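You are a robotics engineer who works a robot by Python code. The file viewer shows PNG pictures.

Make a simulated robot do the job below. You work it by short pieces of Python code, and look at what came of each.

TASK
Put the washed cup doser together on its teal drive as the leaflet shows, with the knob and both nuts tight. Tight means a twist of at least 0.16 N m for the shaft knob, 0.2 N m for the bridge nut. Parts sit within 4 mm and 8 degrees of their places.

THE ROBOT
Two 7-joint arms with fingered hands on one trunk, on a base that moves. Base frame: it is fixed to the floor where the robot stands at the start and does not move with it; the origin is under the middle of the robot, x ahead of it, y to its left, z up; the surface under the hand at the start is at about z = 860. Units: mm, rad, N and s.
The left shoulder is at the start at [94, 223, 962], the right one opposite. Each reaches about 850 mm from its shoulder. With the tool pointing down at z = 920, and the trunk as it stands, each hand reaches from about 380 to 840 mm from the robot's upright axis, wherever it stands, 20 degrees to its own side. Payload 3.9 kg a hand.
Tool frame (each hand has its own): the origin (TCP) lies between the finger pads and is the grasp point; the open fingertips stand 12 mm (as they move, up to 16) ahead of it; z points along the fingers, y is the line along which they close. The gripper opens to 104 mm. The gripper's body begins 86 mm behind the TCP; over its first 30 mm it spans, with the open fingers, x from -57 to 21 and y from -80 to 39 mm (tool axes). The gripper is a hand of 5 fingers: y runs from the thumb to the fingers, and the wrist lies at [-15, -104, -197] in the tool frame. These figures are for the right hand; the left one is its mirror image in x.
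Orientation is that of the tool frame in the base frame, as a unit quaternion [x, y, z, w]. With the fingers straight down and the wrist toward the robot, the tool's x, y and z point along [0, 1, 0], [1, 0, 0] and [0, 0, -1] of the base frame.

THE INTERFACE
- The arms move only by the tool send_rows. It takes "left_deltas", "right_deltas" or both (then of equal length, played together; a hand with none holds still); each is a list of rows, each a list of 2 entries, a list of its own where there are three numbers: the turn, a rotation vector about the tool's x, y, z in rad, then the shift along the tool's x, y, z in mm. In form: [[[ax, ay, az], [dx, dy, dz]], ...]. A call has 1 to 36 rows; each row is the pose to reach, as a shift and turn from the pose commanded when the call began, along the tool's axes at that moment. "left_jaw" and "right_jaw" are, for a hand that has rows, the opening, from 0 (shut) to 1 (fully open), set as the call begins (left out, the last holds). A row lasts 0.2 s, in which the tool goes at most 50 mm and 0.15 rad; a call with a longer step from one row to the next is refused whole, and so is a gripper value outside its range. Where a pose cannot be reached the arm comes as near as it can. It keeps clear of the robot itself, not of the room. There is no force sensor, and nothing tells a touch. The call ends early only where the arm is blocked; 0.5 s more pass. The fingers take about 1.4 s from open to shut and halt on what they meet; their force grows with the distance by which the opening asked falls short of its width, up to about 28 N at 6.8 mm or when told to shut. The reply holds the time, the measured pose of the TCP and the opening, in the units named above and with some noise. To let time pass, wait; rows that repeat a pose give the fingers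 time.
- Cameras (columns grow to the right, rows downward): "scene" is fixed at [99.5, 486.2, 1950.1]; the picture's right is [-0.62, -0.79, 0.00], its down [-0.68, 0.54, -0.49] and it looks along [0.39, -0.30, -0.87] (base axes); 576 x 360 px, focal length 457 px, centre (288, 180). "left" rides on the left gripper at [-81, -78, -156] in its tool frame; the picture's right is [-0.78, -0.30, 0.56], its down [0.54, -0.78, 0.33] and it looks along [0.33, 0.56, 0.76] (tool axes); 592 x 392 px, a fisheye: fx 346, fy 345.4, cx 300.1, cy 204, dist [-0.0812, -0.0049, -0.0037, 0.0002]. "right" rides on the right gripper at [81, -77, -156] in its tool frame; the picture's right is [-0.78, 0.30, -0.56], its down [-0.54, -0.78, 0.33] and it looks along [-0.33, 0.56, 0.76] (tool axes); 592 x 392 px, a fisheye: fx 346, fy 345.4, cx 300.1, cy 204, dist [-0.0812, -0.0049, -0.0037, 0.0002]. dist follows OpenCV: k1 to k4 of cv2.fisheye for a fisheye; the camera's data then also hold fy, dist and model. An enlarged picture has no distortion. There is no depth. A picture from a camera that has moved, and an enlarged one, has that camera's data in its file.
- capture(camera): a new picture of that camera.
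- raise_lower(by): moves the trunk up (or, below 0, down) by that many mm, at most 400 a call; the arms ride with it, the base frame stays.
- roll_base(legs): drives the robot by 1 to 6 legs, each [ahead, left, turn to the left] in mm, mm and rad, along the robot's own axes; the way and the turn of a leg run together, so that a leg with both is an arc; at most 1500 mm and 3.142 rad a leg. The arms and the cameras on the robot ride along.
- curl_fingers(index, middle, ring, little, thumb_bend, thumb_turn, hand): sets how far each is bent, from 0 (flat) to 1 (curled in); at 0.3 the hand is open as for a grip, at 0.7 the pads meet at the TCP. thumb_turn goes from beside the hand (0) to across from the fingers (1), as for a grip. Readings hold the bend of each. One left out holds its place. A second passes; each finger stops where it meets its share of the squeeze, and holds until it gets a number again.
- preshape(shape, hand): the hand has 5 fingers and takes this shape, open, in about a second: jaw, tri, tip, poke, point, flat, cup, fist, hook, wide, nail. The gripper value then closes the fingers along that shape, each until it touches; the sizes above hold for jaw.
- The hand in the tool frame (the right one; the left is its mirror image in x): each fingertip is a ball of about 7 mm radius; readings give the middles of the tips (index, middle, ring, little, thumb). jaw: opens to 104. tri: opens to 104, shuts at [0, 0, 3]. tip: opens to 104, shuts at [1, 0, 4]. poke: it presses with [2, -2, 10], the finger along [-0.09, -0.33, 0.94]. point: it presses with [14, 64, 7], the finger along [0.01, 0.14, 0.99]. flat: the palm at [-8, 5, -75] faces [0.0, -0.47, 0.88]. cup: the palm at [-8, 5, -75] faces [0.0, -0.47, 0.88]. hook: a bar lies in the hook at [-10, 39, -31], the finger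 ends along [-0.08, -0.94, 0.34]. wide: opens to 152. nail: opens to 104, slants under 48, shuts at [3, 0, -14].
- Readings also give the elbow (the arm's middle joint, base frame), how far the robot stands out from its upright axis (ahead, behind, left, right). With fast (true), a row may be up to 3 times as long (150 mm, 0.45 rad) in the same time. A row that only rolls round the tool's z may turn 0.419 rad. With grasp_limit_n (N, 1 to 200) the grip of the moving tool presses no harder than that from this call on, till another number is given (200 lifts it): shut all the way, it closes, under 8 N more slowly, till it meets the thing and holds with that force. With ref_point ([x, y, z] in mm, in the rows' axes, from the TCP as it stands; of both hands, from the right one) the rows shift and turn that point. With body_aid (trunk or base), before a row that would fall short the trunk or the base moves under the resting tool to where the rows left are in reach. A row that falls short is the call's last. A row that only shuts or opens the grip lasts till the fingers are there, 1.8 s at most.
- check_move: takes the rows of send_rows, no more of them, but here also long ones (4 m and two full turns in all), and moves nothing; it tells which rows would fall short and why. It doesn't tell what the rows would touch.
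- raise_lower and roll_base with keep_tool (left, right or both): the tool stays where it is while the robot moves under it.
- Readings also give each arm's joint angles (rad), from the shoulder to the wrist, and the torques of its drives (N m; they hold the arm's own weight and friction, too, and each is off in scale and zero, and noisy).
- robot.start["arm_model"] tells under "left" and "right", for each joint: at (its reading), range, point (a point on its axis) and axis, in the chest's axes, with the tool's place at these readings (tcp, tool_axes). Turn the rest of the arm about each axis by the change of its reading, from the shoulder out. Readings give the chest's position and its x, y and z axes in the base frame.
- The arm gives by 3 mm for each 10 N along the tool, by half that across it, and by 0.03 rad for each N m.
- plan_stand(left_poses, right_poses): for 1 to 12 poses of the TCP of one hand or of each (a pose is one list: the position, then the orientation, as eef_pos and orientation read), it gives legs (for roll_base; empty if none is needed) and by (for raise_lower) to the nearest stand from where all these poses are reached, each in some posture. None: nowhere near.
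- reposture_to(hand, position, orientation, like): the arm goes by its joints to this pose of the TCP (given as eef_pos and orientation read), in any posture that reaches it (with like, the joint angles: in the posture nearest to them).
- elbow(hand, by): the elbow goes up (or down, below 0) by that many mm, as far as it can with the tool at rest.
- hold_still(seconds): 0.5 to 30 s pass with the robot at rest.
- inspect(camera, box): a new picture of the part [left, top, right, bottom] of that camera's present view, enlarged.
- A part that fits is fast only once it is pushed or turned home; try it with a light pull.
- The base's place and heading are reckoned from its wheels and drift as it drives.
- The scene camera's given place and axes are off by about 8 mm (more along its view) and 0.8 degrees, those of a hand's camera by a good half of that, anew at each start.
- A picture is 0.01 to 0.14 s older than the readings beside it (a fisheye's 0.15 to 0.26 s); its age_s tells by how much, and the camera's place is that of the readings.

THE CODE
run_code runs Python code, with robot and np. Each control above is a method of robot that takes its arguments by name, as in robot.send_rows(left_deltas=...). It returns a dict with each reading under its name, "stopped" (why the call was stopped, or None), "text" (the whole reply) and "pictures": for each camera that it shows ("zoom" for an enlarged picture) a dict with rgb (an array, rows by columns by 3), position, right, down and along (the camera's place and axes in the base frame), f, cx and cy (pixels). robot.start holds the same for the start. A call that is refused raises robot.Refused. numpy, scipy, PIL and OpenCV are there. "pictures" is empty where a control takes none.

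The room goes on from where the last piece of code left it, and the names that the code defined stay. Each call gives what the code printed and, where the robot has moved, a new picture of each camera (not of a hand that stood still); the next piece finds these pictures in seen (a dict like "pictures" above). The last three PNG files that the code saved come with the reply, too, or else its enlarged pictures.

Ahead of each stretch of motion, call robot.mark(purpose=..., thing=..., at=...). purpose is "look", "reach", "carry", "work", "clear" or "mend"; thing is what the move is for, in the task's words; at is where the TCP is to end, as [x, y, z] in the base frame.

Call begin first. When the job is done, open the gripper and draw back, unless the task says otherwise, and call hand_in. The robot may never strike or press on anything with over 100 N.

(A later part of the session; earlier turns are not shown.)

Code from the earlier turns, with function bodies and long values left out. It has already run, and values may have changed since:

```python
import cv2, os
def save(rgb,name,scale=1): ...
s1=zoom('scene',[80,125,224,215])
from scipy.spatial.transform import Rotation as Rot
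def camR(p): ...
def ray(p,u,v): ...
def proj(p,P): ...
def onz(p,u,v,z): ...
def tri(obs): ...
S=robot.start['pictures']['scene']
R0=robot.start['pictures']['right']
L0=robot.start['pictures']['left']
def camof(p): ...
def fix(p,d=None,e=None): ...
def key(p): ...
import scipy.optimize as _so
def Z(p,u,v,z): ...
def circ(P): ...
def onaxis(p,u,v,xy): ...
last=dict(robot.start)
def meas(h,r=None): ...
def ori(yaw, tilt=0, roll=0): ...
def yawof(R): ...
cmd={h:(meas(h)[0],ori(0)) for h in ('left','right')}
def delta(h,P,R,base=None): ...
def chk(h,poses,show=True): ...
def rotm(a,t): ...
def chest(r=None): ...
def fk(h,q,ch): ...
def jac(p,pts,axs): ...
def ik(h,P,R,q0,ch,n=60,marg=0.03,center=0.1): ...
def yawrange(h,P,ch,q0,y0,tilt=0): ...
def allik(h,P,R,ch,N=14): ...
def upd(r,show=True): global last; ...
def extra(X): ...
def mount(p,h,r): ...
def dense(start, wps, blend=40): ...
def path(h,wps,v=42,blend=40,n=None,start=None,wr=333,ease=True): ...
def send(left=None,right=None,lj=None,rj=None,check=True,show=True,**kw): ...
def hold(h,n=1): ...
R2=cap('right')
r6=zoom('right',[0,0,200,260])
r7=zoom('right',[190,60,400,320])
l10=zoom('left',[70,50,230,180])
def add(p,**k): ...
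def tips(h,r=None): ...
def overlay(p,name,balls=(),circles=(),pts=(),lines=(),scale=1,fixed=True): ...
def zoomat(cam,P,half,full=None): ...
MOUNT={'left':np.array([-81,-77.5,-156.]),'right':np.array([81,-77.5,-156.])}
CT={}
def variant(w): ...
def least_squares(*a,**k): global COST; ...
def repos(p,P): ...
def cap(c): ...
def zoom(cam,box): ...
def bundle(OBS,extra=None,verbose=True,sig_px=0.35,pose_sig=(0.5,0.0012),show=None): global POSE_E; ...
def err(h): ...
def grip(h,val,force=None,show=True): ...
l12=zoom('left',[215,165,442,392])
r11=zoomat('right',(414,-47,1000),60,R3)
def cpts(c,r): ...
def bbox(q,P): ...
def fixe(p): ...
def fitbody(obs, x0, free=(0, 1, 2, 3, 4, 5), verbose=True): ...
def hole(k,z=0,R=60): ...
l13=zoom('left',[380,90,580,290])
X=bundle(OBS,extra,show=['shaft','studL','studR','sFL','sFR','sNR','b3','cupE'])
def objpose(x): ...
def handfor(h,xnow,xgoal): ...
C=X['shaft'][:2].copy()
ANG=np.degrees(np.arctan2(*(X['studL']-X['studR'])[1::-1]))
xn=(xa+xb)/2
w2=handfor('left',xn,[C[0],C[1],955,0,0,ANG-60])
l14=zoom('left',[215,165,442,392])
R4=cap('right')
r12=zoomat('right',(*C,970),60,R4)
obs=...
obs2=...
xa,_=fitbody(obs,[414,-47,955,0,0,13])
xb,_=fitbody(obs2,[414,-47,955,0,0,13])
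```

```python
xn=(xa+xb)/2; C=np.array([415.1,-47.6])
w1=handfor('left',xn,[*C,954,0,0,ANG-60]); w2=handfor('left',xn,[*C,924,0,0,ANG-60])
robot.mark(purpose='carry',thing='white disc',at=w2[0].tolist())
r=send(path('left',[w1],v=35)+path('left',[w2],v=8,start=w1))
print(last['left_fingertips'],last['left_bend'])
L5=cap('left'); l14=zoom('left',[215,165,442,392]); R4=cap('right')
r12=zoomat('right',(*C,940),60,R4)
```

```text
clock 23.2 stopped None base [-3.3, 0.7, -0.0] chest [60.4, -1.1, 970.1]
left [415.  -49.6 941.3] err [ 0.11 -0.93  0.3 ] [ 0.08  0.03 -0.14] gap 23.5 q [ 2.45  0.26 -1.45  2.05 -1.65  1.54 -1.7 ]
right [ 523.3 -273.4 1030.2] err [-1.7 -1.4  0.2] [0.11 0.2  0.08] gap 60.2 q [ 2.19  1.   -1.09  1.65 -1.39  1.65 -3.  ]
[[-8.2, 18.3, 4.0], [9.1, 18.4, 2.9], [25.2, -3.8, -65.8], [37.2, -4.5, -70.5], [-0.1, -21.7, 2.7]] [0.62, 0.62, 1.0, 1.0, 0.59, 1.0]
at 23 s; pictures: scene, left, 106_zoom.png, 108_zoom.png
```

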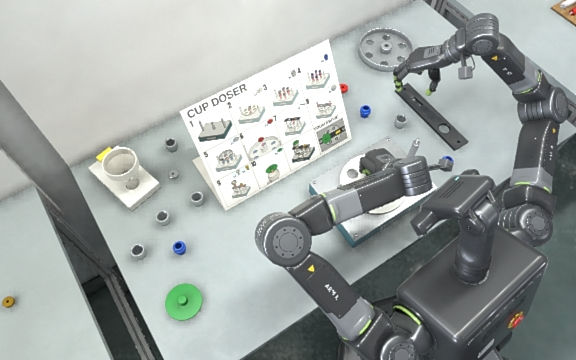

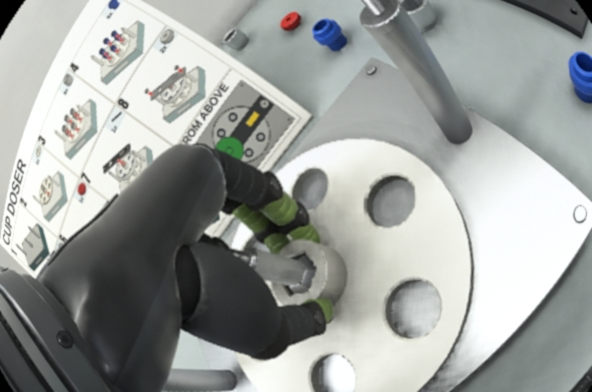

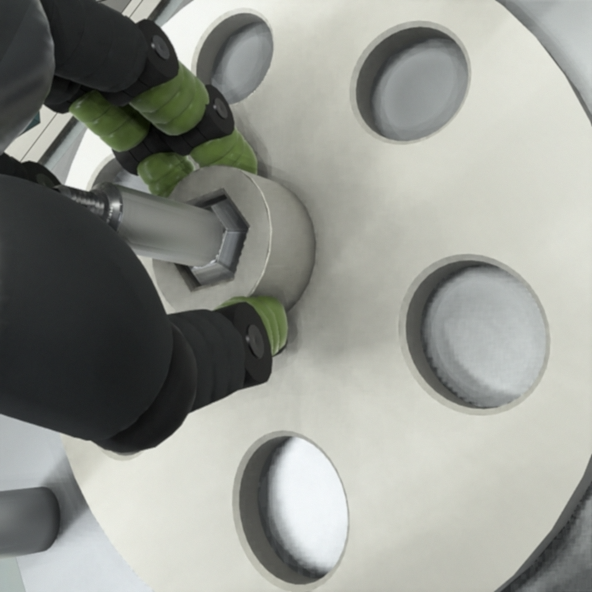

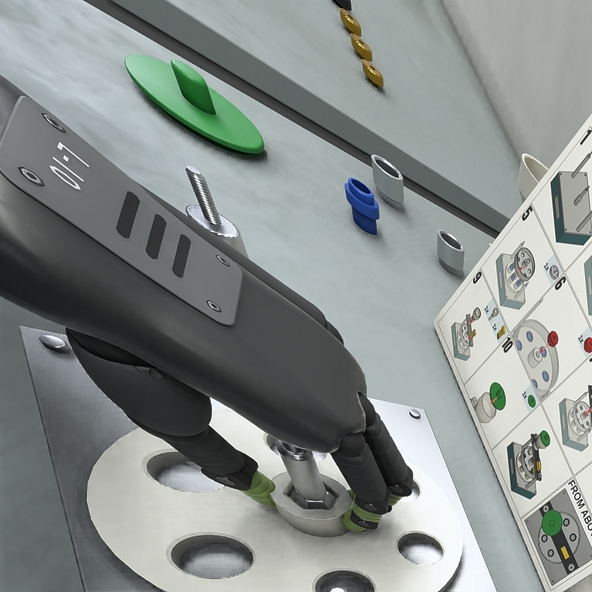

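```python
def shift(h,d,**k): return path(h,[(cmd[h][0]+np.array(d,float),cmd[h][1])],**k)
r=send(shift('left',[0,0,-4],n=2))
print(r['left_joint torques'])
l14=zoom('left',[215,165,442,392])
s10=zoom('scene',[380,160,572,280])
```

```text
clock 23.8 stopped None base [-3.3, 0.7, -0.0] chest [60.0, -1.1, 970.3]
left [415.1 -49.6 941. ] err [ 0.21 -0.93  4.  ] [-0.02 -0.04  0.01] gap 23.9 q [ 2.44  0.26 -1.46  2.05 -1.66  1.54 -1.7 ]
right [ 522.9 -273.3 1030.4] err [-2.1 -1.3  0.4] [ 0.15  0.05 -0.03] gap 60.2 q [ 2.19  1.   -1.09  1.65 -1.39  1.65 -3.  ]
[13.97, 0.99, 3.5, -2.13, -0.23, -0.31, 0.07]
at 24 s; pictures: scene, 112_zoom.png, 113_zoom.png
```

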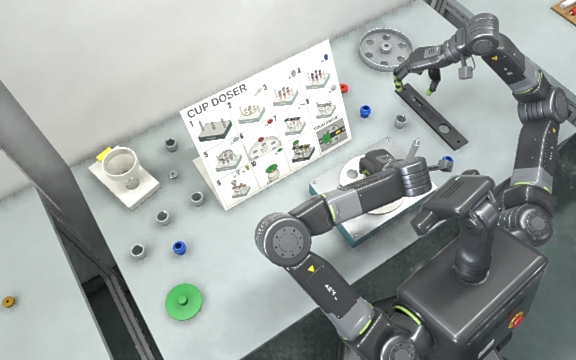

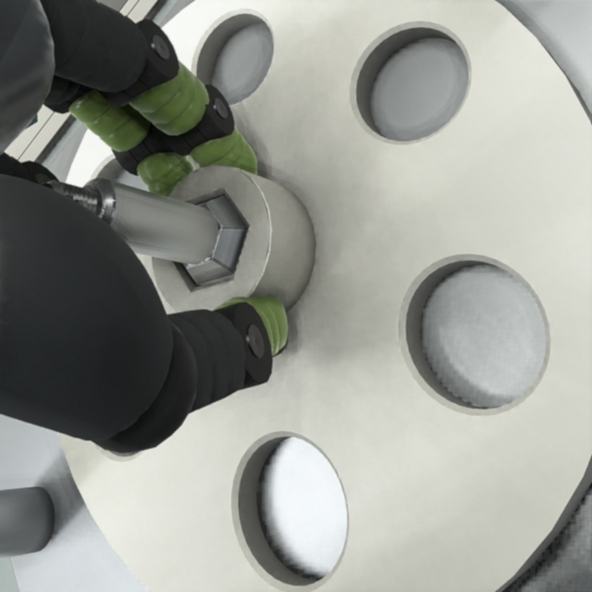

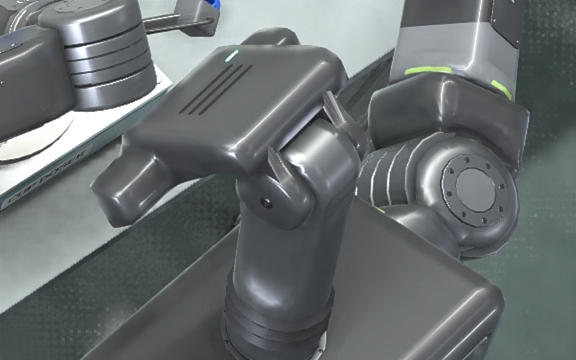

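```python
print(L5['given'],L5['position'],l14['given'],l14['position'])
obs=[(l14,hole(4),16,[350,471,21,145]),(l14,hole(3),16,[398,551,254,415]),(l14,hole(2),16,[232,350,432,None]),(l14,(0,0,20),19,[152,272,167,None]),(l14,hole(5),16,[195,273,9,None])]
xa,_=fitbody(obs,[414,-47,922,0,0,25])
r12=zoomat('right',(*C,930),60)
```

```text
[ 304.3 -109.5 1085.7] [ 304.56 -109.18 1086.75] [ 302.8 -107.9 1083.5] [ 304.17 -108.86 1086.21]
fit [414.95 -48.32 924.65  -0.32   0.16  25.26] res [[0.4, -0.1, 0.6, -0.7], [1.5, -0.7, 0.6, 0.1], [1.1, -0.3, 0.3, 0.0], [0.3, -1.7, -2.0, 0.0], [-3.0, 1.5, 0.5, 0.0]]
at 24 s; pictures: 116_zoom.png
```

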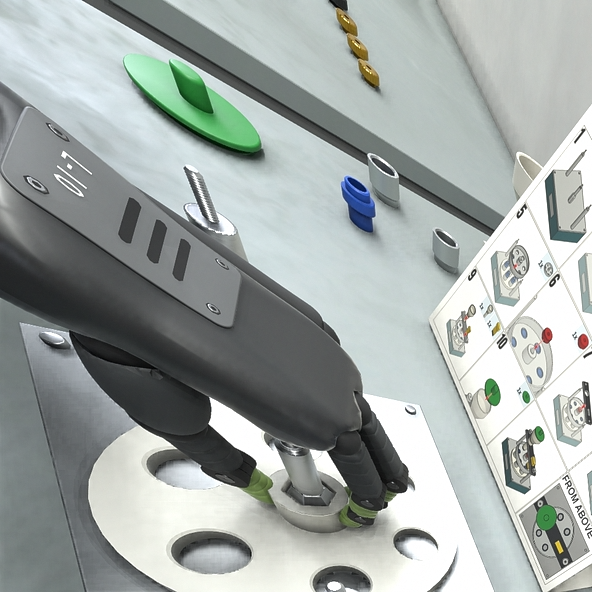

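```python
r=upd(robot.hold_still(seconds=0.5))
for h in ('left','right'):
    p=cap(h); print(p['given'],p['position'],p['given']-p['position'],p['Rt'].inv().apply(p['given']-meas(h)[0]))
```

```text
clock 24.3 stopped None base [-3.3, 0.7, -0.0] chest [59.8, -1.1, 970.2]
left [415.1 -49.6 941. ] err [ 0.21 -0.93  4.  ] [-0.02 -0.04  0.01] gap 24.1 q [ 2.44  0.26 -1.46  2.05 -1.66  1.54 -1.7 ]
right [ 523.2 -273.3 1030. ] err [-1.8 -1.3  0. ] [0.05 0.1  0.08] gap 60.2 q [ 2.19  1.   -1.09  1.64 -1.39  1.65 -3.  ]
[ 302.8 -107.7 1083.5] [ 304.11 -108.73 1086.22] [-1.31  1.03 -2.72] [ -80.75  -79.19 -153.3 ]
[ 413.4 -251.5 1187.4] [ 413.98 -251.39 1186.51] [-0.58 -0.11  0.89] [  81.24  -78.05 -156.89]
at 24 s; pictures: scene
```

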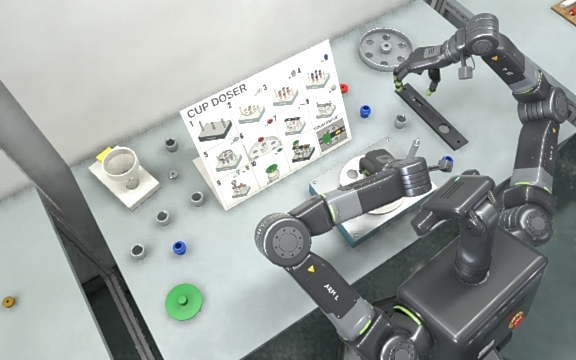

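```python
L6=cap('left')
g0=cv2.cvtColor(L5['rgb'].astype(np.uint8),cv2.COLOR_RGB2GRAY); g1=cv2.cvtColor(L6['rgb'].astype(np.uint8),cv2.COLOR_RGB2GRAY)
P3=np.array([X['sFR'],X['sNR'],X['b2'],X['red'],X['leafBR'],[*C,985],X['studR']-[0,0,18],[*X['studR'][:2],915],[*X['studL'][:2],915]]+[onz(fix(L5),u,v,z) for u,v,z in [(230,150,900),(180,90,990),(120,50,1050),(395,60,914)]])
uv0=proj(fix(L5),P3).astype(np.float32)
uv1,st,_=cv2.calcOpticalFlowPyrLK(g0,g1,uv0.reshape(-1,1,2),None,winSize=(19,19),maxLevel=1)
uv1=uv1.reshape(-1,2); print(np.c_[uv0,uv1-uv0])
s=_so.least_squares(lambda e:(proj(fix(L5,e=e),P3)-uv1).ravel(),np.zeros(6),x_scale=[1,1,1,.003,.003,.003],loss='soft_l1',f_scale=0.3)
print('image',camR(L5)@s.x[:3],np.degrees(camR(L5)@s.x[3:]),np.abs(s.fun).round(1))
print('given',L6['given']-L5['given'],np.degrees((L6['Rt']*L5['Rt'].inv()).as_rotvec()),'read',L6['position']-L5['position'])
hp=np.array([[280,215],[320,310],[390,200],[413,308],[220,160],[100,280]],np.float32)
print(cv2.calcOpticalFlowPyrLK(g0,g1,hp.reshape(-1,1,2),None,winSize=(19,19),maxLevel=1)[0].reshape(-1,2)-hp,L5['age_s'],L6['age_s'])
```

```text
[[369.9   69.99  -0.7   -1.82]
 [579.02 214.66   0.76  -2.06]
 [319.84  26.05  -0.49  -0.71]
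 [287.04  20.18   0.09  -0.29]
 [311.84 115.88  -0.68  -1.07]
 [240.05 260.99  -3.77  -2.12]
 [379.44  11.43  -2.52  -5.08]
 [458.3  130.89  -1.96  -1.03]
 [227.68 381.33  -2.27  -0.28]
 [230.   150.    -0.8    0.16]
 [180.    90.    -1.18  -1.07]
 [120.    50.    -0.89  -1.07]
 [395.    60.     1.8   -0.44]]
image [-0.63  0.82 -2.64] [-0.17 -0.24 -0.01] [0.2 0.3 0.1 0.1 0.1 0.  0.2 0.  0.  0.4 0.2 0.  0.2 0.4 1.4 1.1 0.2 0.3 0.1 0.9 0.1 0.2 0.4 0.  2.6 1.2]
given [-1.5  1.8 -2.2] [-0.18 -0.22  0.01] read [-0.44  0.44 -0.53]
[[-0.47  0.32]
 [ 0.07 -0.04]
 [-8.53  4.65]
 [-2.27 -6.84]
 [ 0.25  0.44]
 [ 1.09 13.37]] 0.18 0.189
at 24 s; pictures: none, as the robot has not moved
```

```python
def repos(p,P):
    if p['cam']=='scene' or 'given' in p: return p
    p['given']=np.array(p['position']); Rt=Rot.from_matrix(camR(p))*CT[p['cam']].inv()
    p['position']=0.6*p['given']+0.4*(np.array(P)+Rt.apply(MOUNT[p['cam']])); p['tcp']=p['position']-Rt.apply(MOUNT[p['cam']]); p['Rt']=Rt
    return p
def handmodel(h,gap=45,shape='tri'):
    g=gap/2+7; k=(g-59)  # k<0 as it closes
    def chain(pts,n=3):
        o=[]
        for a,b in zip(pts[:-1],pts[1:]):
            for t in np.linspace(0,1,n,endpoint=False): o.append(np.array(a)*(1-t)+np.array(b)*t)
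        return o+[np.array(pts[-1],float)]
    B=[]
    for x0,x1 in ((8.5,10),(-8.5,-11)):
        B+=chain([(x0,g,4,7),(x0,g+9-k*0.05,-14,8),(x1,54+k*0.55,-40,9),(x1,30,-82,11)])
    B+=chain([(-25,-5,-60,7),(-27,12,-47,8),(-29,35,-48,9),(-30,28,-85,11)])
    B+=chain([(-37,-5,-66,7),(-41,10,-55,8),(-46,30,-58,9),(-47,22,-90,11)])
    B+=chain([(0,-g,3,7),(0,-g-7,-18,9),(0,-52-k*0.4,-55,11),(0,-48,-85,18),(-3,-45,-115,22)])
    for x in (-40,-18,4):
        B+=chain([(x,22,-92,17),(x,-10,-118,19),(x*0.7-5,-45,-135,24)])
    B+=chain([(-15,-62,-145,38),(-15,-104,-197,48)])
    B+=chain([(81,-77,-156,18),(88,-89,-172,20)],1)+chain([(75,-92,-178,9),(15,-80,-160,9)],4)
    B=np.array(B)
    if h=='left': B[:,0]*=-1
    return B
def handballs(h,P,R,gap=45,**k):
    B=handmodel(h,gap,**k); return np.array(P)+R.apply(B[:,:3]),B[:,3]
c,rr=handballs('left',l12['tcp'],l12['Rt'],28); overlay(r11,'a.png',balls=list(zip(c,rr)))
sz=zoom('scene',[385,15,513,95]); c,rr=handballs('right',*meas('right'),60); overlay(sz,'b.png',balls=list(zip(c,rr)),scale=1.5)
sz=zoom('scene',[345,125,473,205]); c,rr=handballs('left',*meas('left'),28); overlay(sz,'c.png',balls=list(zip(c,rr)),scale=1.5)
```

```text
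at 24 s; pictures: a.png, b.png, c.png
```

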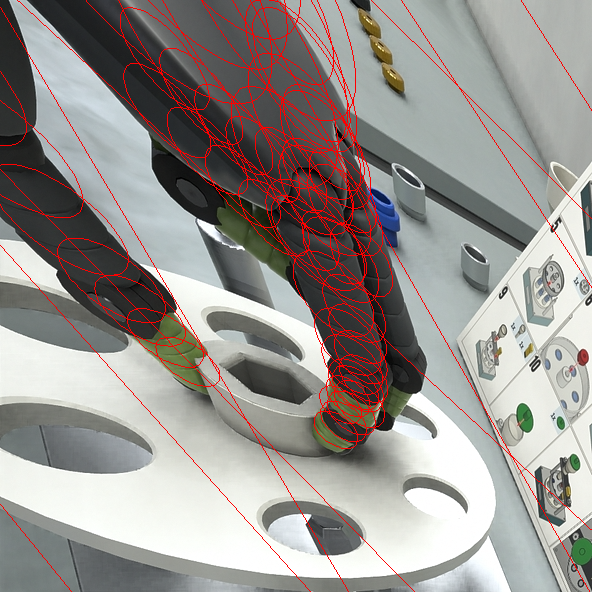

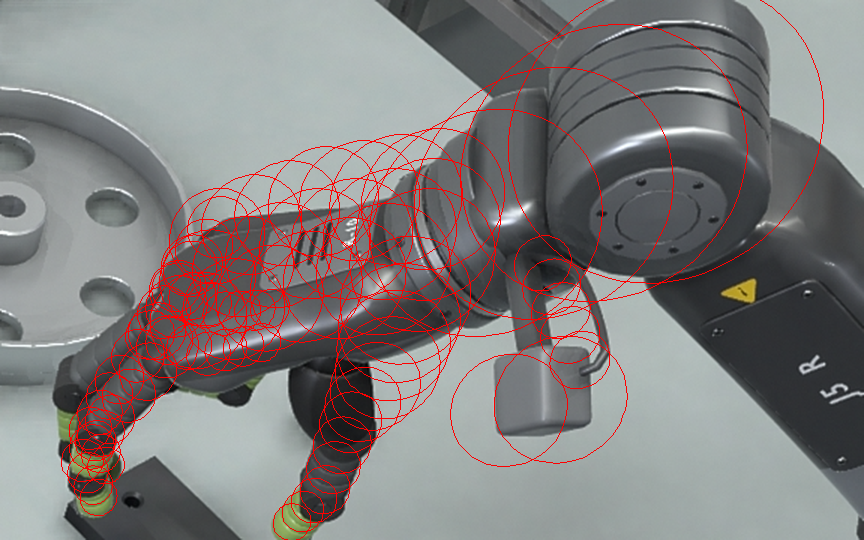

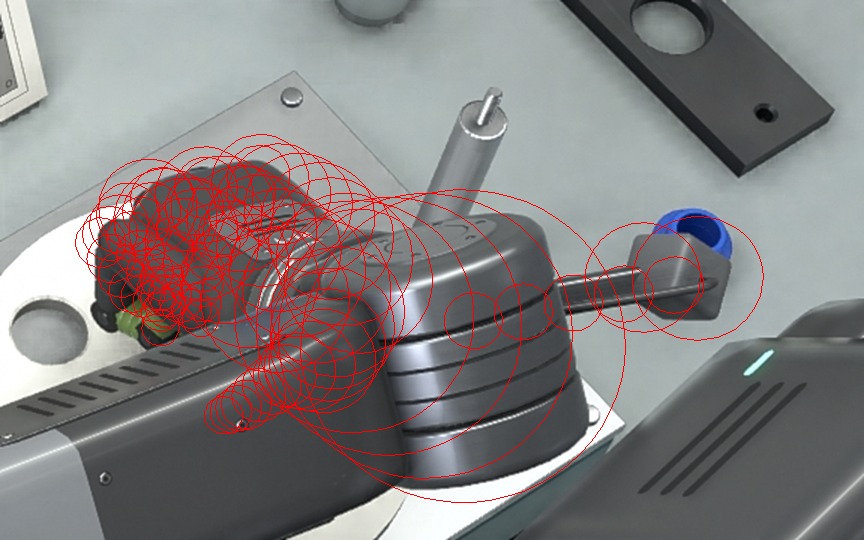

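```python
R5=cap('right')
ra=zoomat('right',X['cupE']-[0,0,12],32,R5); rb=zoomat('right',X['b2']-[0,0,15],28,R5); lb=zoomat('left',X['b2']-[0,0,15],28)
```

```text
at 24 s; pictures: 125_zoom.png, 126_zoom.png, 128_zoom.png
```

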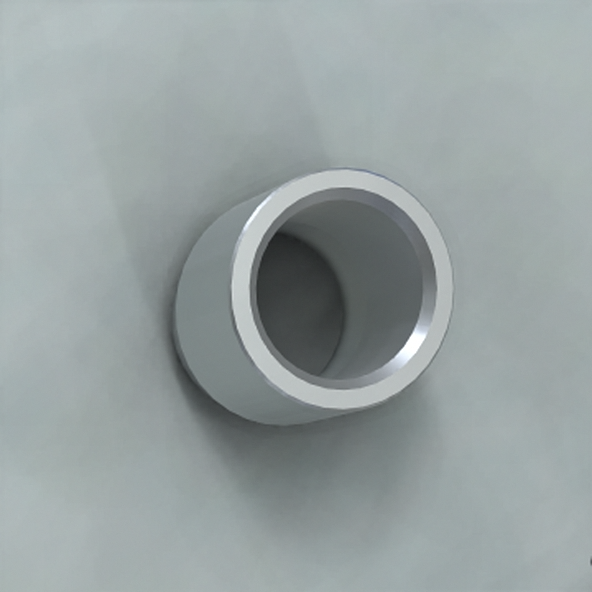

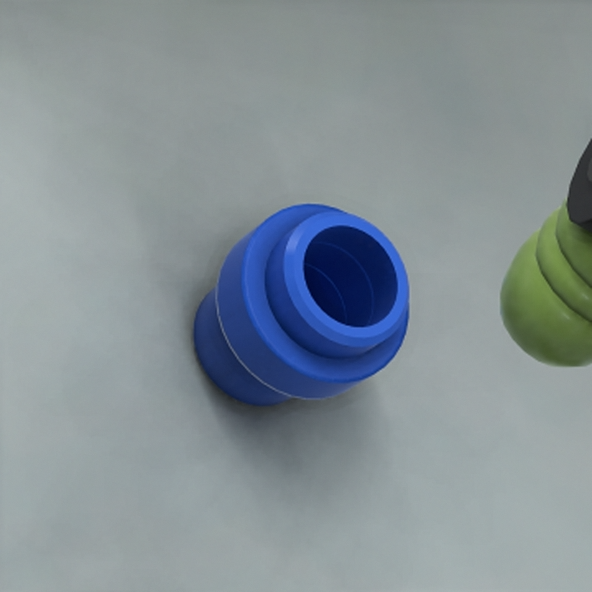

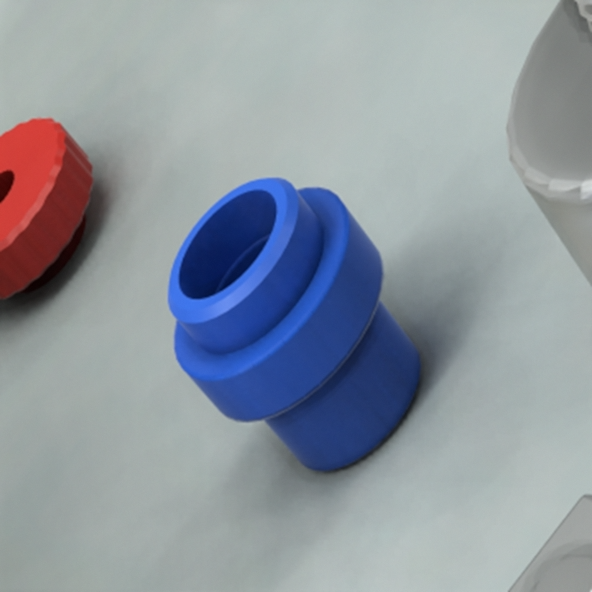

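```python
def fitrings(groups,x0,rings,verbose=True,fixz=None):
    # groups: list of (pic,objindex,ringname,bbox); x0: list of xy; rings: name->(r,z)
    names=list(rings); v0=np.r_[np.ravel(x0),np.ravel([rings[n] for n in names])]; m=len(x0)*2
    Q=[fixe(g[0]) for g in groups]
    def res(v):
        out=[]
        for q,(p,i,n,b) in zip(Q,groups):
            r_,z=v[m+2*names.index(n):][:2]; b=np.array([np.nan if t is None else t for t in b],float)
            out.append(np.nan_to_num(bbox(q,cpts((*v[2*i:2*i+2],z),r_))-b))
        out.append((v-v0)*0.05)
        if fixz: out.append([(v[m+2*names.index(n)+1]-z)*20 for n,z in fixz.items()])
        return np.concatenate(out)
    s=_so.least_squares(res,v0)
    print(s.x[:m],{n:s.x[m+2*i:][:2].round(1).tolist() for i,n in enumerate(names)},'maxres',np.abs(s.fun).max().round(1))
    return s.x
N=None
fitrings([(rb,0,'in',[303,398,225,327]),(lb,0,'in',[178,277,190,299]),(rb,0,'top',[283,409,210,348]),(lb,0,'top',[168,298,177,322]),(rb,0,'ct',[240,N,204,382]),(lb,0,'ct',[175,348,187,380]),(rb,0,'cb',[215,N,N,399]),(lb,0,'cb',[N,383,N,421]),(rb,0,'b',[193,N,N,405]),(lb,0,'b',[N,421,N,471])],[X['b2'][:2]],{'in':(9,896),'top':(12,895),'ct':(17,888),'cb':(17,878),'b':(12,861)})
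fitrings([(ra,0,'top',[231,453,167,410]),(ra,0,'ch',[249,437,187,389]),(ra,0,'in',[257,423,198,379]),(ra,0,'sh',[175,N,N,425]),(l10,1,'top',[462,508,349,408]),(l10,1,'sh',[N,544,N,428]),(l10,1,'b',[N,551,N,431]),(l13,0,'top',[90,146,51,94]),(l13,0,'sh',[N,151,N,119])],[X['cupE'][:2],X['cupB'][:2]],{'top':(17,891),'ch':(14.5,891),'in':(13,890),'sh':(17,869),'b':(15,861)},fixz={'b':861,'ch':891.5,'in':890})
```

```text
[ 622.44 -220.31] {'in': [9.0, 894.0], 'top': [12.0, 892.8], 'ct': [16.1, 885.7], 'cb': [17.3, 878.3], 'b': [12.9, 860.4]} maxres 5.2
[ 530.33 -277.5   680.68  328.68] {'top': [16.4, 891.0], 'ch': [13.8, 891.5], 'in': [12.3, 890.0], 'sh': [16.4, 868.0], 'b': [14.4, 861.0]} maxres 4.7
at 24 s; pictures: none, as the robot has not moved
```

```python
ZT=861.; ZP=914.5
def H(k,R=60): a=np.radians(ANG-60+60*k); return C+R*np.array([np.cos(a),np.sin(a)])
PL=X['studL'][:2].copy(); PR=X['studR'][:2].copy()
ENV={}
def cyl(n,xy,r,z0,z1): ENV[n]=('cyl',np.array(xy[:2],float),r,z0,z1)
def box(n,c,R,hs): ENV[n]=('box',np.array(c,float),R,np.array(hs,float))
Rz=lambda a:Rot.from_euler('z',a,degrees=True)
box('table',(590,-40,ZT-20),Rz(-4.9),(335,660,20))
box('wall',(920+50,0,1200),Rz(-5.1),(50,1500,1200))
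box('drive',(*C,(ZT+ZP)/2),Rz(ANG-90),(98,134,(ZP-ZT)/2))
for n,P in (('L',PL),('R',PR)): cyl('post'+n,P,9,ZP,1012); cyl('stud'+n,P,3,1012,1030)
cyl('shaft',C,7,ZP,994); cyl('hub',C,19,ZP,943); cyl('disc',C,88,ZP,922.5)
lb_=(X['leafBL']+X['leafBR'])/2; ld=(X['leafBL']-X['leafBR']); LW=np.linalg.norm(ld); ld/=LW
ltop=[tri([(fix(S),180.5,111.5),(fix(r6),498,74)]),tri([(fix(S),331,39),(fix(R0),423,136),(fix(R2),439,16)])]; print(ltop,Z(r7,336,182,ZT+2),Z(s1,449,141,ZT+2),X['leafBL'],X['leafBR'])
lt_=(ltop[0][0]+ltop[1][0])/2; lu=lt_-lb_; lu-=ld*np.dot(lu,ld); LH=np.linalg.norm(lu); lu/=LH
box('leaf',lb_+lu*LH/2,Rot.from_matrix(np.c_[np.cross(ld,lu),ld,lu]),(2,LW/2,LH/2))
ITEMS=dict(cupA=Z(s1,362,70,891)[:2],cupB=X['cupB'][:2],cupC=X['cupC'][:2],cupD=X['cupD'][:2],cupE=np.array([530.3,-276.5]),cupF=Z(r7,444,183,891)[:2],b1=X['b1'][:2],b2=X['b2'][:2],b3=X['b3'][:2])
for n,P in ITEMS.items(): cyl(n,P,16.5,ZT,895 if n[0]=='b' else 891)
cyl('funnel',X['funnel'],43,950,999); cyl('funnelneck',X['funnel'],20,ZT,950); cyl('pan',X['panhub'],91,ZT,892); cyl('red',X['red'],17,ZT,877)
print(ITEMS,X['funnel'],X['nutL'],X['nutR'],X['red'],X['panhub'])
def sdf(o,P):
    if o[0]=='cyl':
        d=np.c_[np.linalg.norm(P[:,:2]-o[1],axis=1)-o[2],np.abs(P[:,2]-(o[3]+o[4])/2)-(o[4]-o[3])/2]
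    else: d=np.abs(o[2].inv().apply(P-o[1]))-o[3]
    return np.linalg.norm(np.maximum(d,0),axis=1)+np.minimum(d.max(1),0)
_hm=handmodel
def handmodel(h,gap=45,shape='tri'):
    B=_hm('right',gap); B[13:17,0]-=[0,2,4,6]; B[17:19,0]-=[5,3]
    if h=='left': B[:,0]*=-1
    return B
def clear(h,P,R,gap=45,skip=(),extra=None,top=2):
    c,r_=handballs(h,P,R,gap)
    if extra is not None: c=np.vstack([c,extra[0]]); r_=np.r_[r_,extra[1]]
    o=sorted((round(float((sdf(v,c)-r_).min()),1),n) for n,v in ENV.items() if n not in skip)
    return o[:top]
for k in range(6): cyl('h%d'%k,H(k),16.5,ZP,945)
for h,ys in (('left',range(-100,61,10)),('right',range(-60,101,10))):
    print(h,list(ys))
    for k in range(6):
        print(k,[int(clear(h,(*H(k),940),ori(y),43,skip=('h%d'%k,'disc','drive'))[0][0]) for y in ys])
for k in range(6): ENV.pop('h%d'%k)
```

```text
[(array([ 760.91,  274.46, 1124.38]), [0.34, 0.34]), (array([ 723.13, -142.27, 1125.25]), [3.37, 3.26, 0.13])] [ 768.8  -145.14  863.  ] [801.17 272.38 863.  ] [612.82 286.53 863.51] [ 579.15 -129.66  863.33]
{'cupA': array([870.56, 294.36]), 'cupB': array([681.24, 328.72]), 'cupC': array([688.22, 428.41]), 'cupD': array([646.23, 523.54]), 'cupE': array([ 530.3, -276.5]), 'cupF': array([ 840.32, -177.53]), 'b1': array([590.26, 438.17]), 'b2': array([ 620.46, -218.5 ]), 'b3': array([ 351.98, -274.08])} [820.67 442.11 997.38] [789.87 338.91 875.48] [ 595.17 -491.15  875.47] [ 730.49 -229.63  876.57] [ 767.17 -445.02  893.38]
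left [-100, -90, -80, -70, -60, -50, -40, -30, -20, -10, 0, 10, 20, 30, 40, 50, 60]
0 [0, 0, 0, 1, 5, 5, 3, 3, 5, 9, 7, 4, 2, 2, 4, 7, 9]
1 [-10, -10, -6, 0, 1, 0, 0, 0, 0, 1, 0, -3, -11, -14, -6, -5, -1]
2 [-4, -5, -1, 0, 0, 0, 0, 0, 0, 0, 1, 0, 0, 0, 0, 1, 5]
3 [3, 3, 5, 5, 1, 0, -4, -5, -1, 0, 0, 0, 0, 0, 0, 0, 1]
4 [2, 1, 1, 3, 7, 5, 3, 3, 5, 5, 1, 0, -4, -5, -1, 0, 0]
5 [3, 3, 5, 9, 7, 4, 2, 2, 4, 7, 9, 5, 3, 3, 5, 5, 1]
right [-60, -50, -40, -30, -20, -10, 0, 10, 20, 30, 40, 50, 60, 70, 80, 90, 100]
0 [5, 5, 3, 3, 5, 9, 7, 4, 2, 2, 4, 7, 9, 5, 3, 3, 5]
1 [0, -1, -5, -4, 0, 1, 5, 5, 3, 3, 5, 7, 3, 1, 1, 2, 0]
2 [0, 0, 0, 0, 0, 0, 0, -1, -5, -4, 0, 1, 5, 5, 3, 3, 5]
3 [1, 0, 0, 0, 0, 1, 0, 0, 0, 0, 0, 0, 0, -1, -5, -4, 0]
4 [-5, -6, -14, -11, -3, 0, 1, 0, 0, 0, 0, 1, 0, -6, -10, -10, -5]
5 [7, 4, 2, 2, 4, 7, 9, 5, 3, 3, 5, 5, 1, 0, 0, 0, 0]
at 24 s; pictures: none, as the robot has not moved
```

```python
sc=zoom('scene',[340,170,576,360])
def ony(p,u,v,y):
    o,d=ray(fix(p),u,v); return o+d*(y-o[1])/d[1]
print('neck',ony(S,478,272,0))
def pp(P,R): return list(map(float,P))+R.as_quat().tolist()
def stand(l=None,r=None):
    a={}
    if l: a['left_poses']=[pp(*x) for x in l]
    if r: a['right_poses']=[pp(*x) for x in r]
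    t=robot.plan_stand(**a); print(t['text'])
for y in (-60,-45,-30,0):
    print(y,clear('left',(*ITEMS['cupA'],886),ori(y),50,skip=('cupA','table'),top=3))
for y in (0,15,30,45,60,90):
    print(y,clear('right',(*ITEMS['cupF'],886),ori(y),50,skip=('cupF','table'),top=3))
stand(l=[((*ITEMS['cupA'],886),ori(-45))])
stand(r=[((*ITEMS['cupF'],886),ori(30))])
stand(l=[((*ITEMS['cupA'],886),ori(-45)),((*H(0),940),ori(-10))],r=[((*ITEMS['cupF'],886),ori(30)),((*H(1),940),ori(50))])
stand(r=[((*X['panhub'][:2],890),ori(-30)),((*C,980),ori(20))])
```

```text
neck [  92.14    0.   1059.72]
-60 [(11.3, 'wall'), (19.4, 'funnel'), (35.3, 'leaf')]
-45 [(6.1, 'leaf'), (13.7, 'wall'), (22.6, 'funnel')]
-30 [(3.4, 'leaf'), (19.6, 'wall'), (30.7, 'funnel')]
0 [(-6.1, 'leaf'), (24.3, 'wall'), (50.2, 'funnel')]
0 [(11.1, 'leaf'), (12.4, 'wall'), (66.9, 'red')]
15 [(10.4, 'wall'), (14.3, 'leaf'), (62.8, 'red')]
30 [(3.4, 'wall'), (6.2, 'leaf'), (62.1, 'red')]
45 [(-0.1, 'wall'), (24.7, 'leaf'), (64.9, 'red')]
60 [(0.0, 'wall'), (55.7, 'leaf'), (70.9, 'red')]
90 [(-8.8, 'wall'), (87.5, 'red'), (115.6, 'leaf')]
legs: [[150.0, 150.0, 0.0], [0.0, 0.0, -0.524]]
by: 100.0
legs: [[150.0, 0.0, 0.0], [0.0, 0.0, 0.262]]
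by: 100.0
legs: None
by: None
legs: [[150.0, -75.0, 0.0]]
by: 100.0
at 24 s; pictures: scene, 129_zoom.png
```

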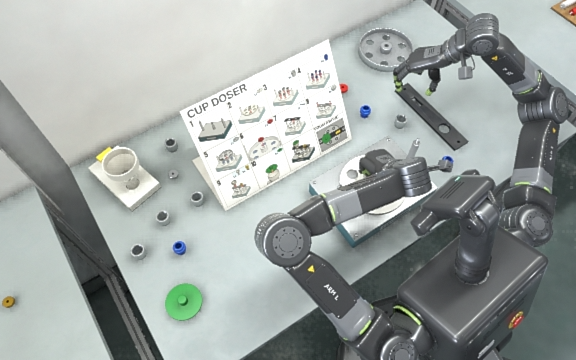

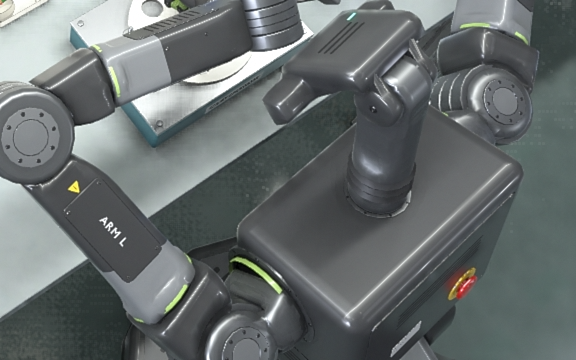

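```python
nk=ony(sc,378,192,0); cp,cR=chest(); print(nk,cR.T@(nk-cp))
def onplane(p,u,v,P0,n):
    o,d=ray(fix(p),u,v); return o+d*np.dot(P0-o,n)/np.dot(d,n)
for uv in [(235,228),(522,165),(352,318),(300,172)]:
    P=onplane(sc,*uv,nk,cR[:,2]); print(P,cR.T@(P-cp))
print('base?',[Z(sc,u,v,z) for u,v in [(185,255),(230,238)] for z in (300,500)])
print('base L0',[Z(L0,u,v,z) for u,v in [(592,255),(520,295),(500,345)] for z in (300,500)])
print('edge',Z(sc,0,355,861),Z(sc,270,145,861))
for yw in (-30,-45): stand(l=[((*ITEMS['cupA'],886),ori(yw)),((*H(0),940),ori(-10))])
stand(l=[((*ITEMS['cupA'],886),ori(-45)),((*H(5),940),ori(-70))])
stand(l=[((*ITEMS['cupA'],886),ori(-45)),((*H(0),940),ori(-55))])
for yw in (0,15): stand(r=[((*ITEMS['cupF'],886),ori(yw)),((*H(1),940),ori(50))])
stand(r=[((*ITEMS['cupF'],886),ori(10)),((*H(0),940),ori(55))])
stand(l=[((*ITEMS['cupA'],886),ori(-45))],r=[((*ITEMS['cupF'],886),ori(10))])
```

```text
[ 101.21    0.   1042.35] [17.75  1.2  81.27]
[ 170.7   142.53 1020.59] [ 90.62 143.7   81.27]
[  25.23 -132.69 1066.18] [ -61.93 -131.46   81.27]
[  31.72  131.69 1064.49] [-55.13 132.92  81.27]
[ 171.06   39.41 1020.33] [91.   40.58 81.27]
base? [array([248.69, -12.18, 300.  ]), array([230.43,  48.26, 500.  ]), array([ 219.1 , -102.59,  300.  ]), array([204.42, -31.21, 500.  ])]
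base L0 [array([ 179.  , -191.62,  300.  ]), array([ 181.86, -119.9 ,  500.  ]), array([229.34,  88.48, 300.  ]), array([222.45, 105.96, 500.  ]), array([127.31, 205.33, 300.  ]), array([140.17, 200.19, 500.  ])]
edge [246.63 411.69 861.  ] [234.59 -33.44 861.  ]
legs: [[150.0, 75.0, 0.0], [0.0, 0.0, -0.524]]
by: 100.0
legs: [[150.0, 150.0, 0.0], [0.0, 0.0, -0.524]]
by: 100.0
legs: [[150.0, 150.0, 0.0], [0.0, 0.0, -0.524]]
by: 100.0
legs: [[150.0, 150.0, 0.0], [0.0, 0.0, -0.524]]
by: 100.0
legs: [[150.0, -75.0, 0.0], [0.0, 0.0, 0.262]]
by: 100.0
legs: [[150.0, -75.0, 0.0], [0.0, 0.0, 0.262]]
by: 100.0
legs: [[150.0, -75.0, 0.0], [0.0, 0.0, 0.262]]
by: 100.0
legs: None
by: None
at 24 s; pictures: scene
```

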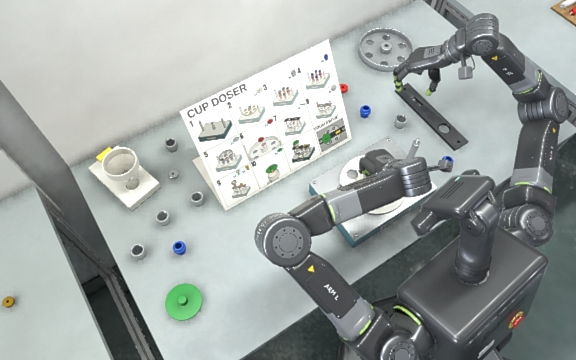

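```python
def pclear(h,pth,gap=50,skip=(),load=None,start=None):
    pts=[start or cmd[h]]+list(pth); best={}
    for i,(a,b) in enumerate(zip(pts[:-1],pts[1:])):
        for t in (0.33,0.67,1):
            P=a[0]+(b[0]-a[0])*t; R=a[1]*Rot.from_rotvec((a[1].inv()*b[1]).as_rotvec()*t)
            ex=None if load is None else (P+R.apply(load[:,:3]),load[:,3])
            for d,n in clear(h,P,R,gap,skip,ex,top=3):
                if n not in best or d<best[n][0]: best[n]=(d,i)
    o=sorted((v[0],n,v[1]) for n,v in best.items())[:4]; print(h,len(pth),'rows, clear',o); return o[0][0]
def V(xy,z): return np.array([xy[0],xy[1],z],float)
def pad(p,n,front=0): p=[p[0]]*0+list(p); return p+[p[-1]]*(n-len(p))
p0,R0_=cmd['left']; cB=ITEMS['cupB']
pl=hold('left')+path('left',[(p0+[0,0,85],R0_),((440,20,1075),ori(-18)),((560,260,1040),ori(-10)),(V(cB,965),ori(-5)),(V(cB,886),ori(-5))],blend=[25,50,90,35])
pclear('left',pl,52,skip=('cupB','hub','disc'))
cE=ITEMS['cupE']
pr=path('right',[(V(cE,950),ori(30)),(V(cE,886),ori(30))],v=25)
pclear('right',pr,52,skip=('cupE',))
print(robot.check_move(left_deltas=[delta('left',*x) for x in pl],right_deltas=[delta('right',*x) for x in pad(pr,len(pl))])['text'])
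```

```text
left 20 rows, clear [(5.0, 'shaft', 0), (5.2, 'leaf', 15), (11.4, 'drive', 0), (14.0, 'table', 19)]
right 9 rows, clear [(14.0, 'table', 8), (39.6, 'b2', 8), (60.9, 'postR', 8), (63.4, 'studR', 7)]
every row is in reach
left fingertips at the last pose, as now bent (base frame): [[699.0, 319.0, 882.0], [701.0, 336.0, 883.0], [680.0, 354.0, 952.0], [680.0, 366.0, 957.0], [659.0, 330.0, 883.0]]
right fingertips at the last pose, as now bent (base frame): [[556.0, -251.0, 883.0], [565.0, -267.0, 883.0], [535.0, -303.0, 943.0], [540.0, -313.0, 948.0], [496.0, -297.0, 884.0]]
at 24 s; pictures: scene
```

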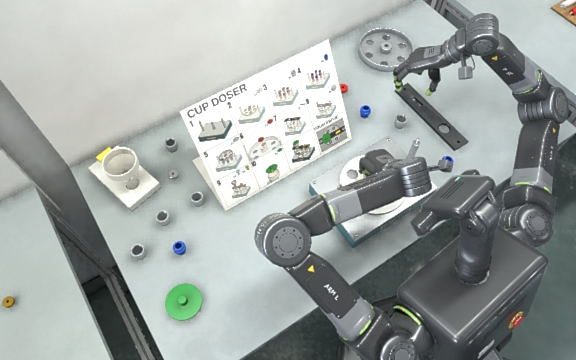

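```python
pl=hold('left')+path('left',[(p0+[0,0,85],R0_),((440,20,1075),ori(-18)),((560,320,1030),ori(-15)),(V(cB,950),ori(-15)),(V(cB,886),ori(-15))],blend=[25,50,90,30])
assert pclear('left',pl,52,skip=('cupB','hub','disc','shaft','drive','table'))>12
robot.mark(purpose='reach',thing='grey cups',at=[*cB,886])
r=send(pl,hold('right',len(pl)-len(pr))+pr,lj=0.5,rj=0.5)
lz=zoom('left',[230,200,390,360]); rz=zoom('right',[205,200,365,360])
overlay(lz,'a.png',circles=[(V(cB,891),16.5),(V(cmd['left'][0],891),16.5,(0,255,255))]); overlay(rz,'b.png',circles=[(V(cE,891),16.5)])
sd_=zoomat('scene',V(C,930),42); overlay(sd_,'c.png',circles=[(V(H(k),922.5),16) for k in range(6)])
```

```text
left 20 rows, clear [(17.7, 'leaf', 15), (28.4, 'studL', 7), (45.2, 'postL', 7), (61.0, 'cupC', 19)]
clock 30.4 stopped None base [-3.3, 0.7, -0.0] chest [57.4, 0.1, 974.7]
left [680.2 327.  885.8] err [-1.04 -1.72 -0.2 ] [ 0.07 -0.09  0.05] gap 52.2 q [ 2.03  0.91 -1.44  1.32 -1.64  1.21 -2.98]
right [ 529.2 -279.1  885.2] err [-1.1 -2.6 -0.8] [0.02 0.26 0.16] gap 52.1 q [ 1.87  1.2  -1.18  1.93 -1.56  1.32 -2.92]
at 30 s; pictures: scene, right, left, a.png, b.png, c.png
```

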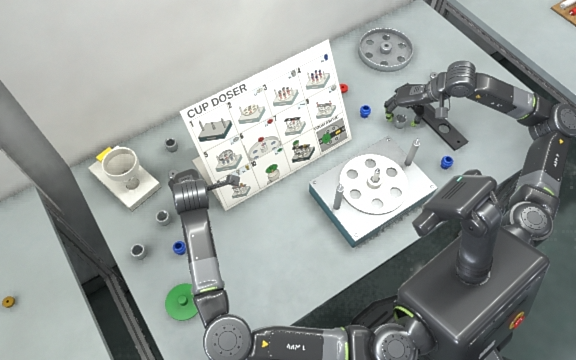

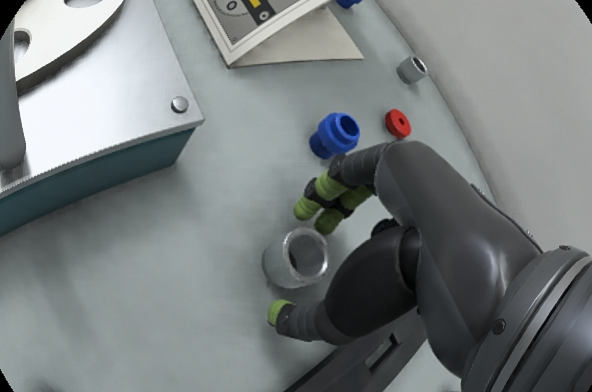

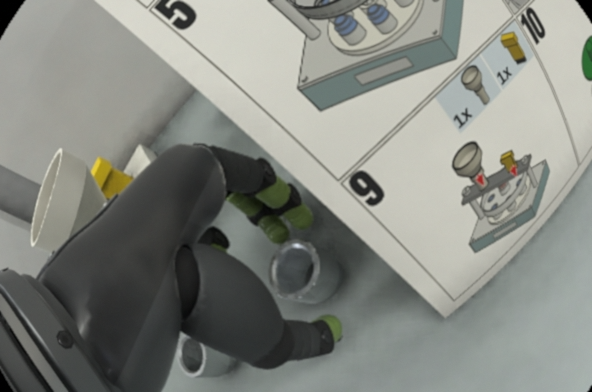

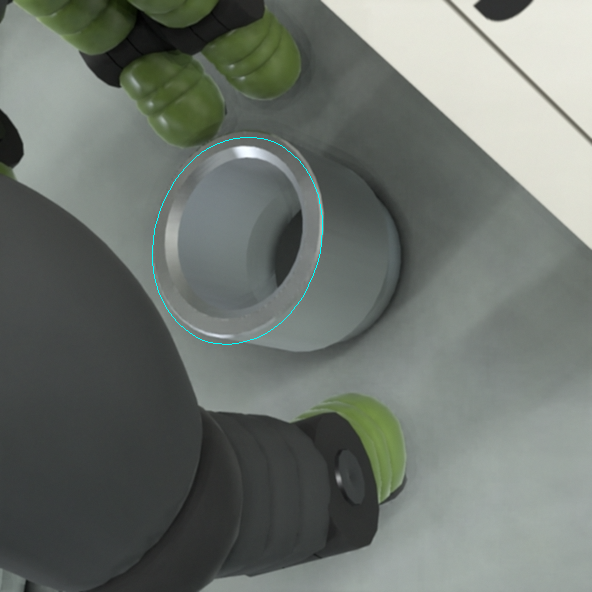

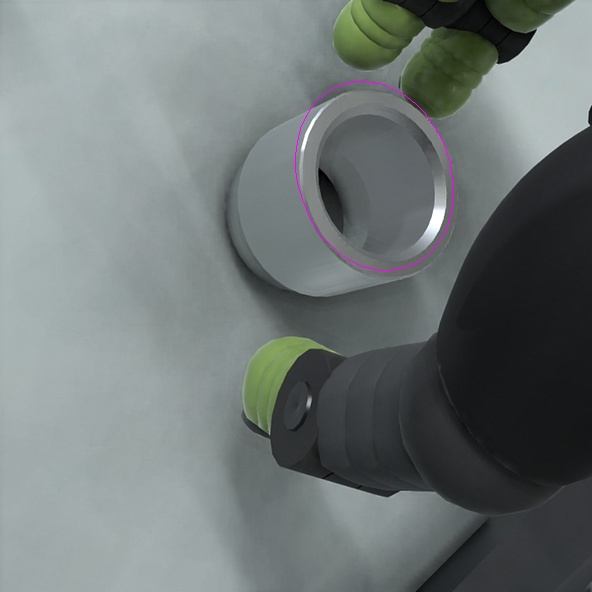

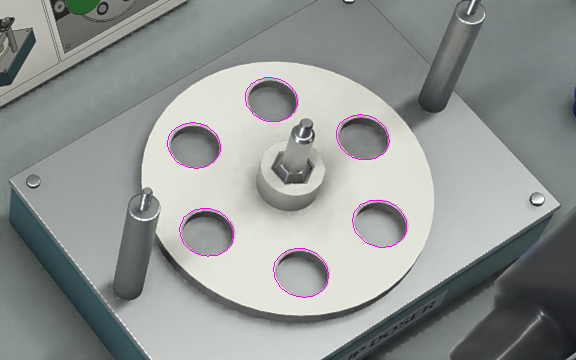

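```python
R6=cap('right'); rh=zoom('right',[310,0,450,145])
r=send(hold('left'),hold('right'),lj=0,rj=0,grasp_limit_n=8,check=False)
print(r['left_fingertips'],r['right_fingertips'])
lz=zoom('left',[230,200,390,360]); rz=zoom('right',[205,200,365,360])
```

```text
clock 32.0 stopped None base [-3.3, 0.7, -0.0] chest [57.5, 0.1, 974.6]
left [680.1 327.2 885.6] err [-1.14 -1.52 -0.4 ] [ 0.07 -0.09  0.05] gap 24.4 q [ 2.03  0.91 -1.44  1.32 -1.65  1.21 -2.98]
right [ 529.2 -279.   884.9] err [-1.1 -2.5 -1.1] [-0.03  0.41  0.1 ] gap 27.4 q [ 1.87  1.2  -1.18  1.93 -1.56  1.32 -2.92]
[[-8.3, 16.8, 3.6], [8.8, 19.4, 4.1], [24.2, -6.5, -56.8], [35.9, -8.8, -64.1], [0.1, -23.9, 2.7]] [[9.7, 20.1, 4.0], [-9.4, 19.3, 4.2], [-25.1, -6.3, -57.7], [-35.4, -8.4, -63.6], [-0.8, -22.7, 3.2]]
at 32 s; pictures: scene, right, left, 154_zoom.png, 156_zoom.png, 157_zoom.png
```

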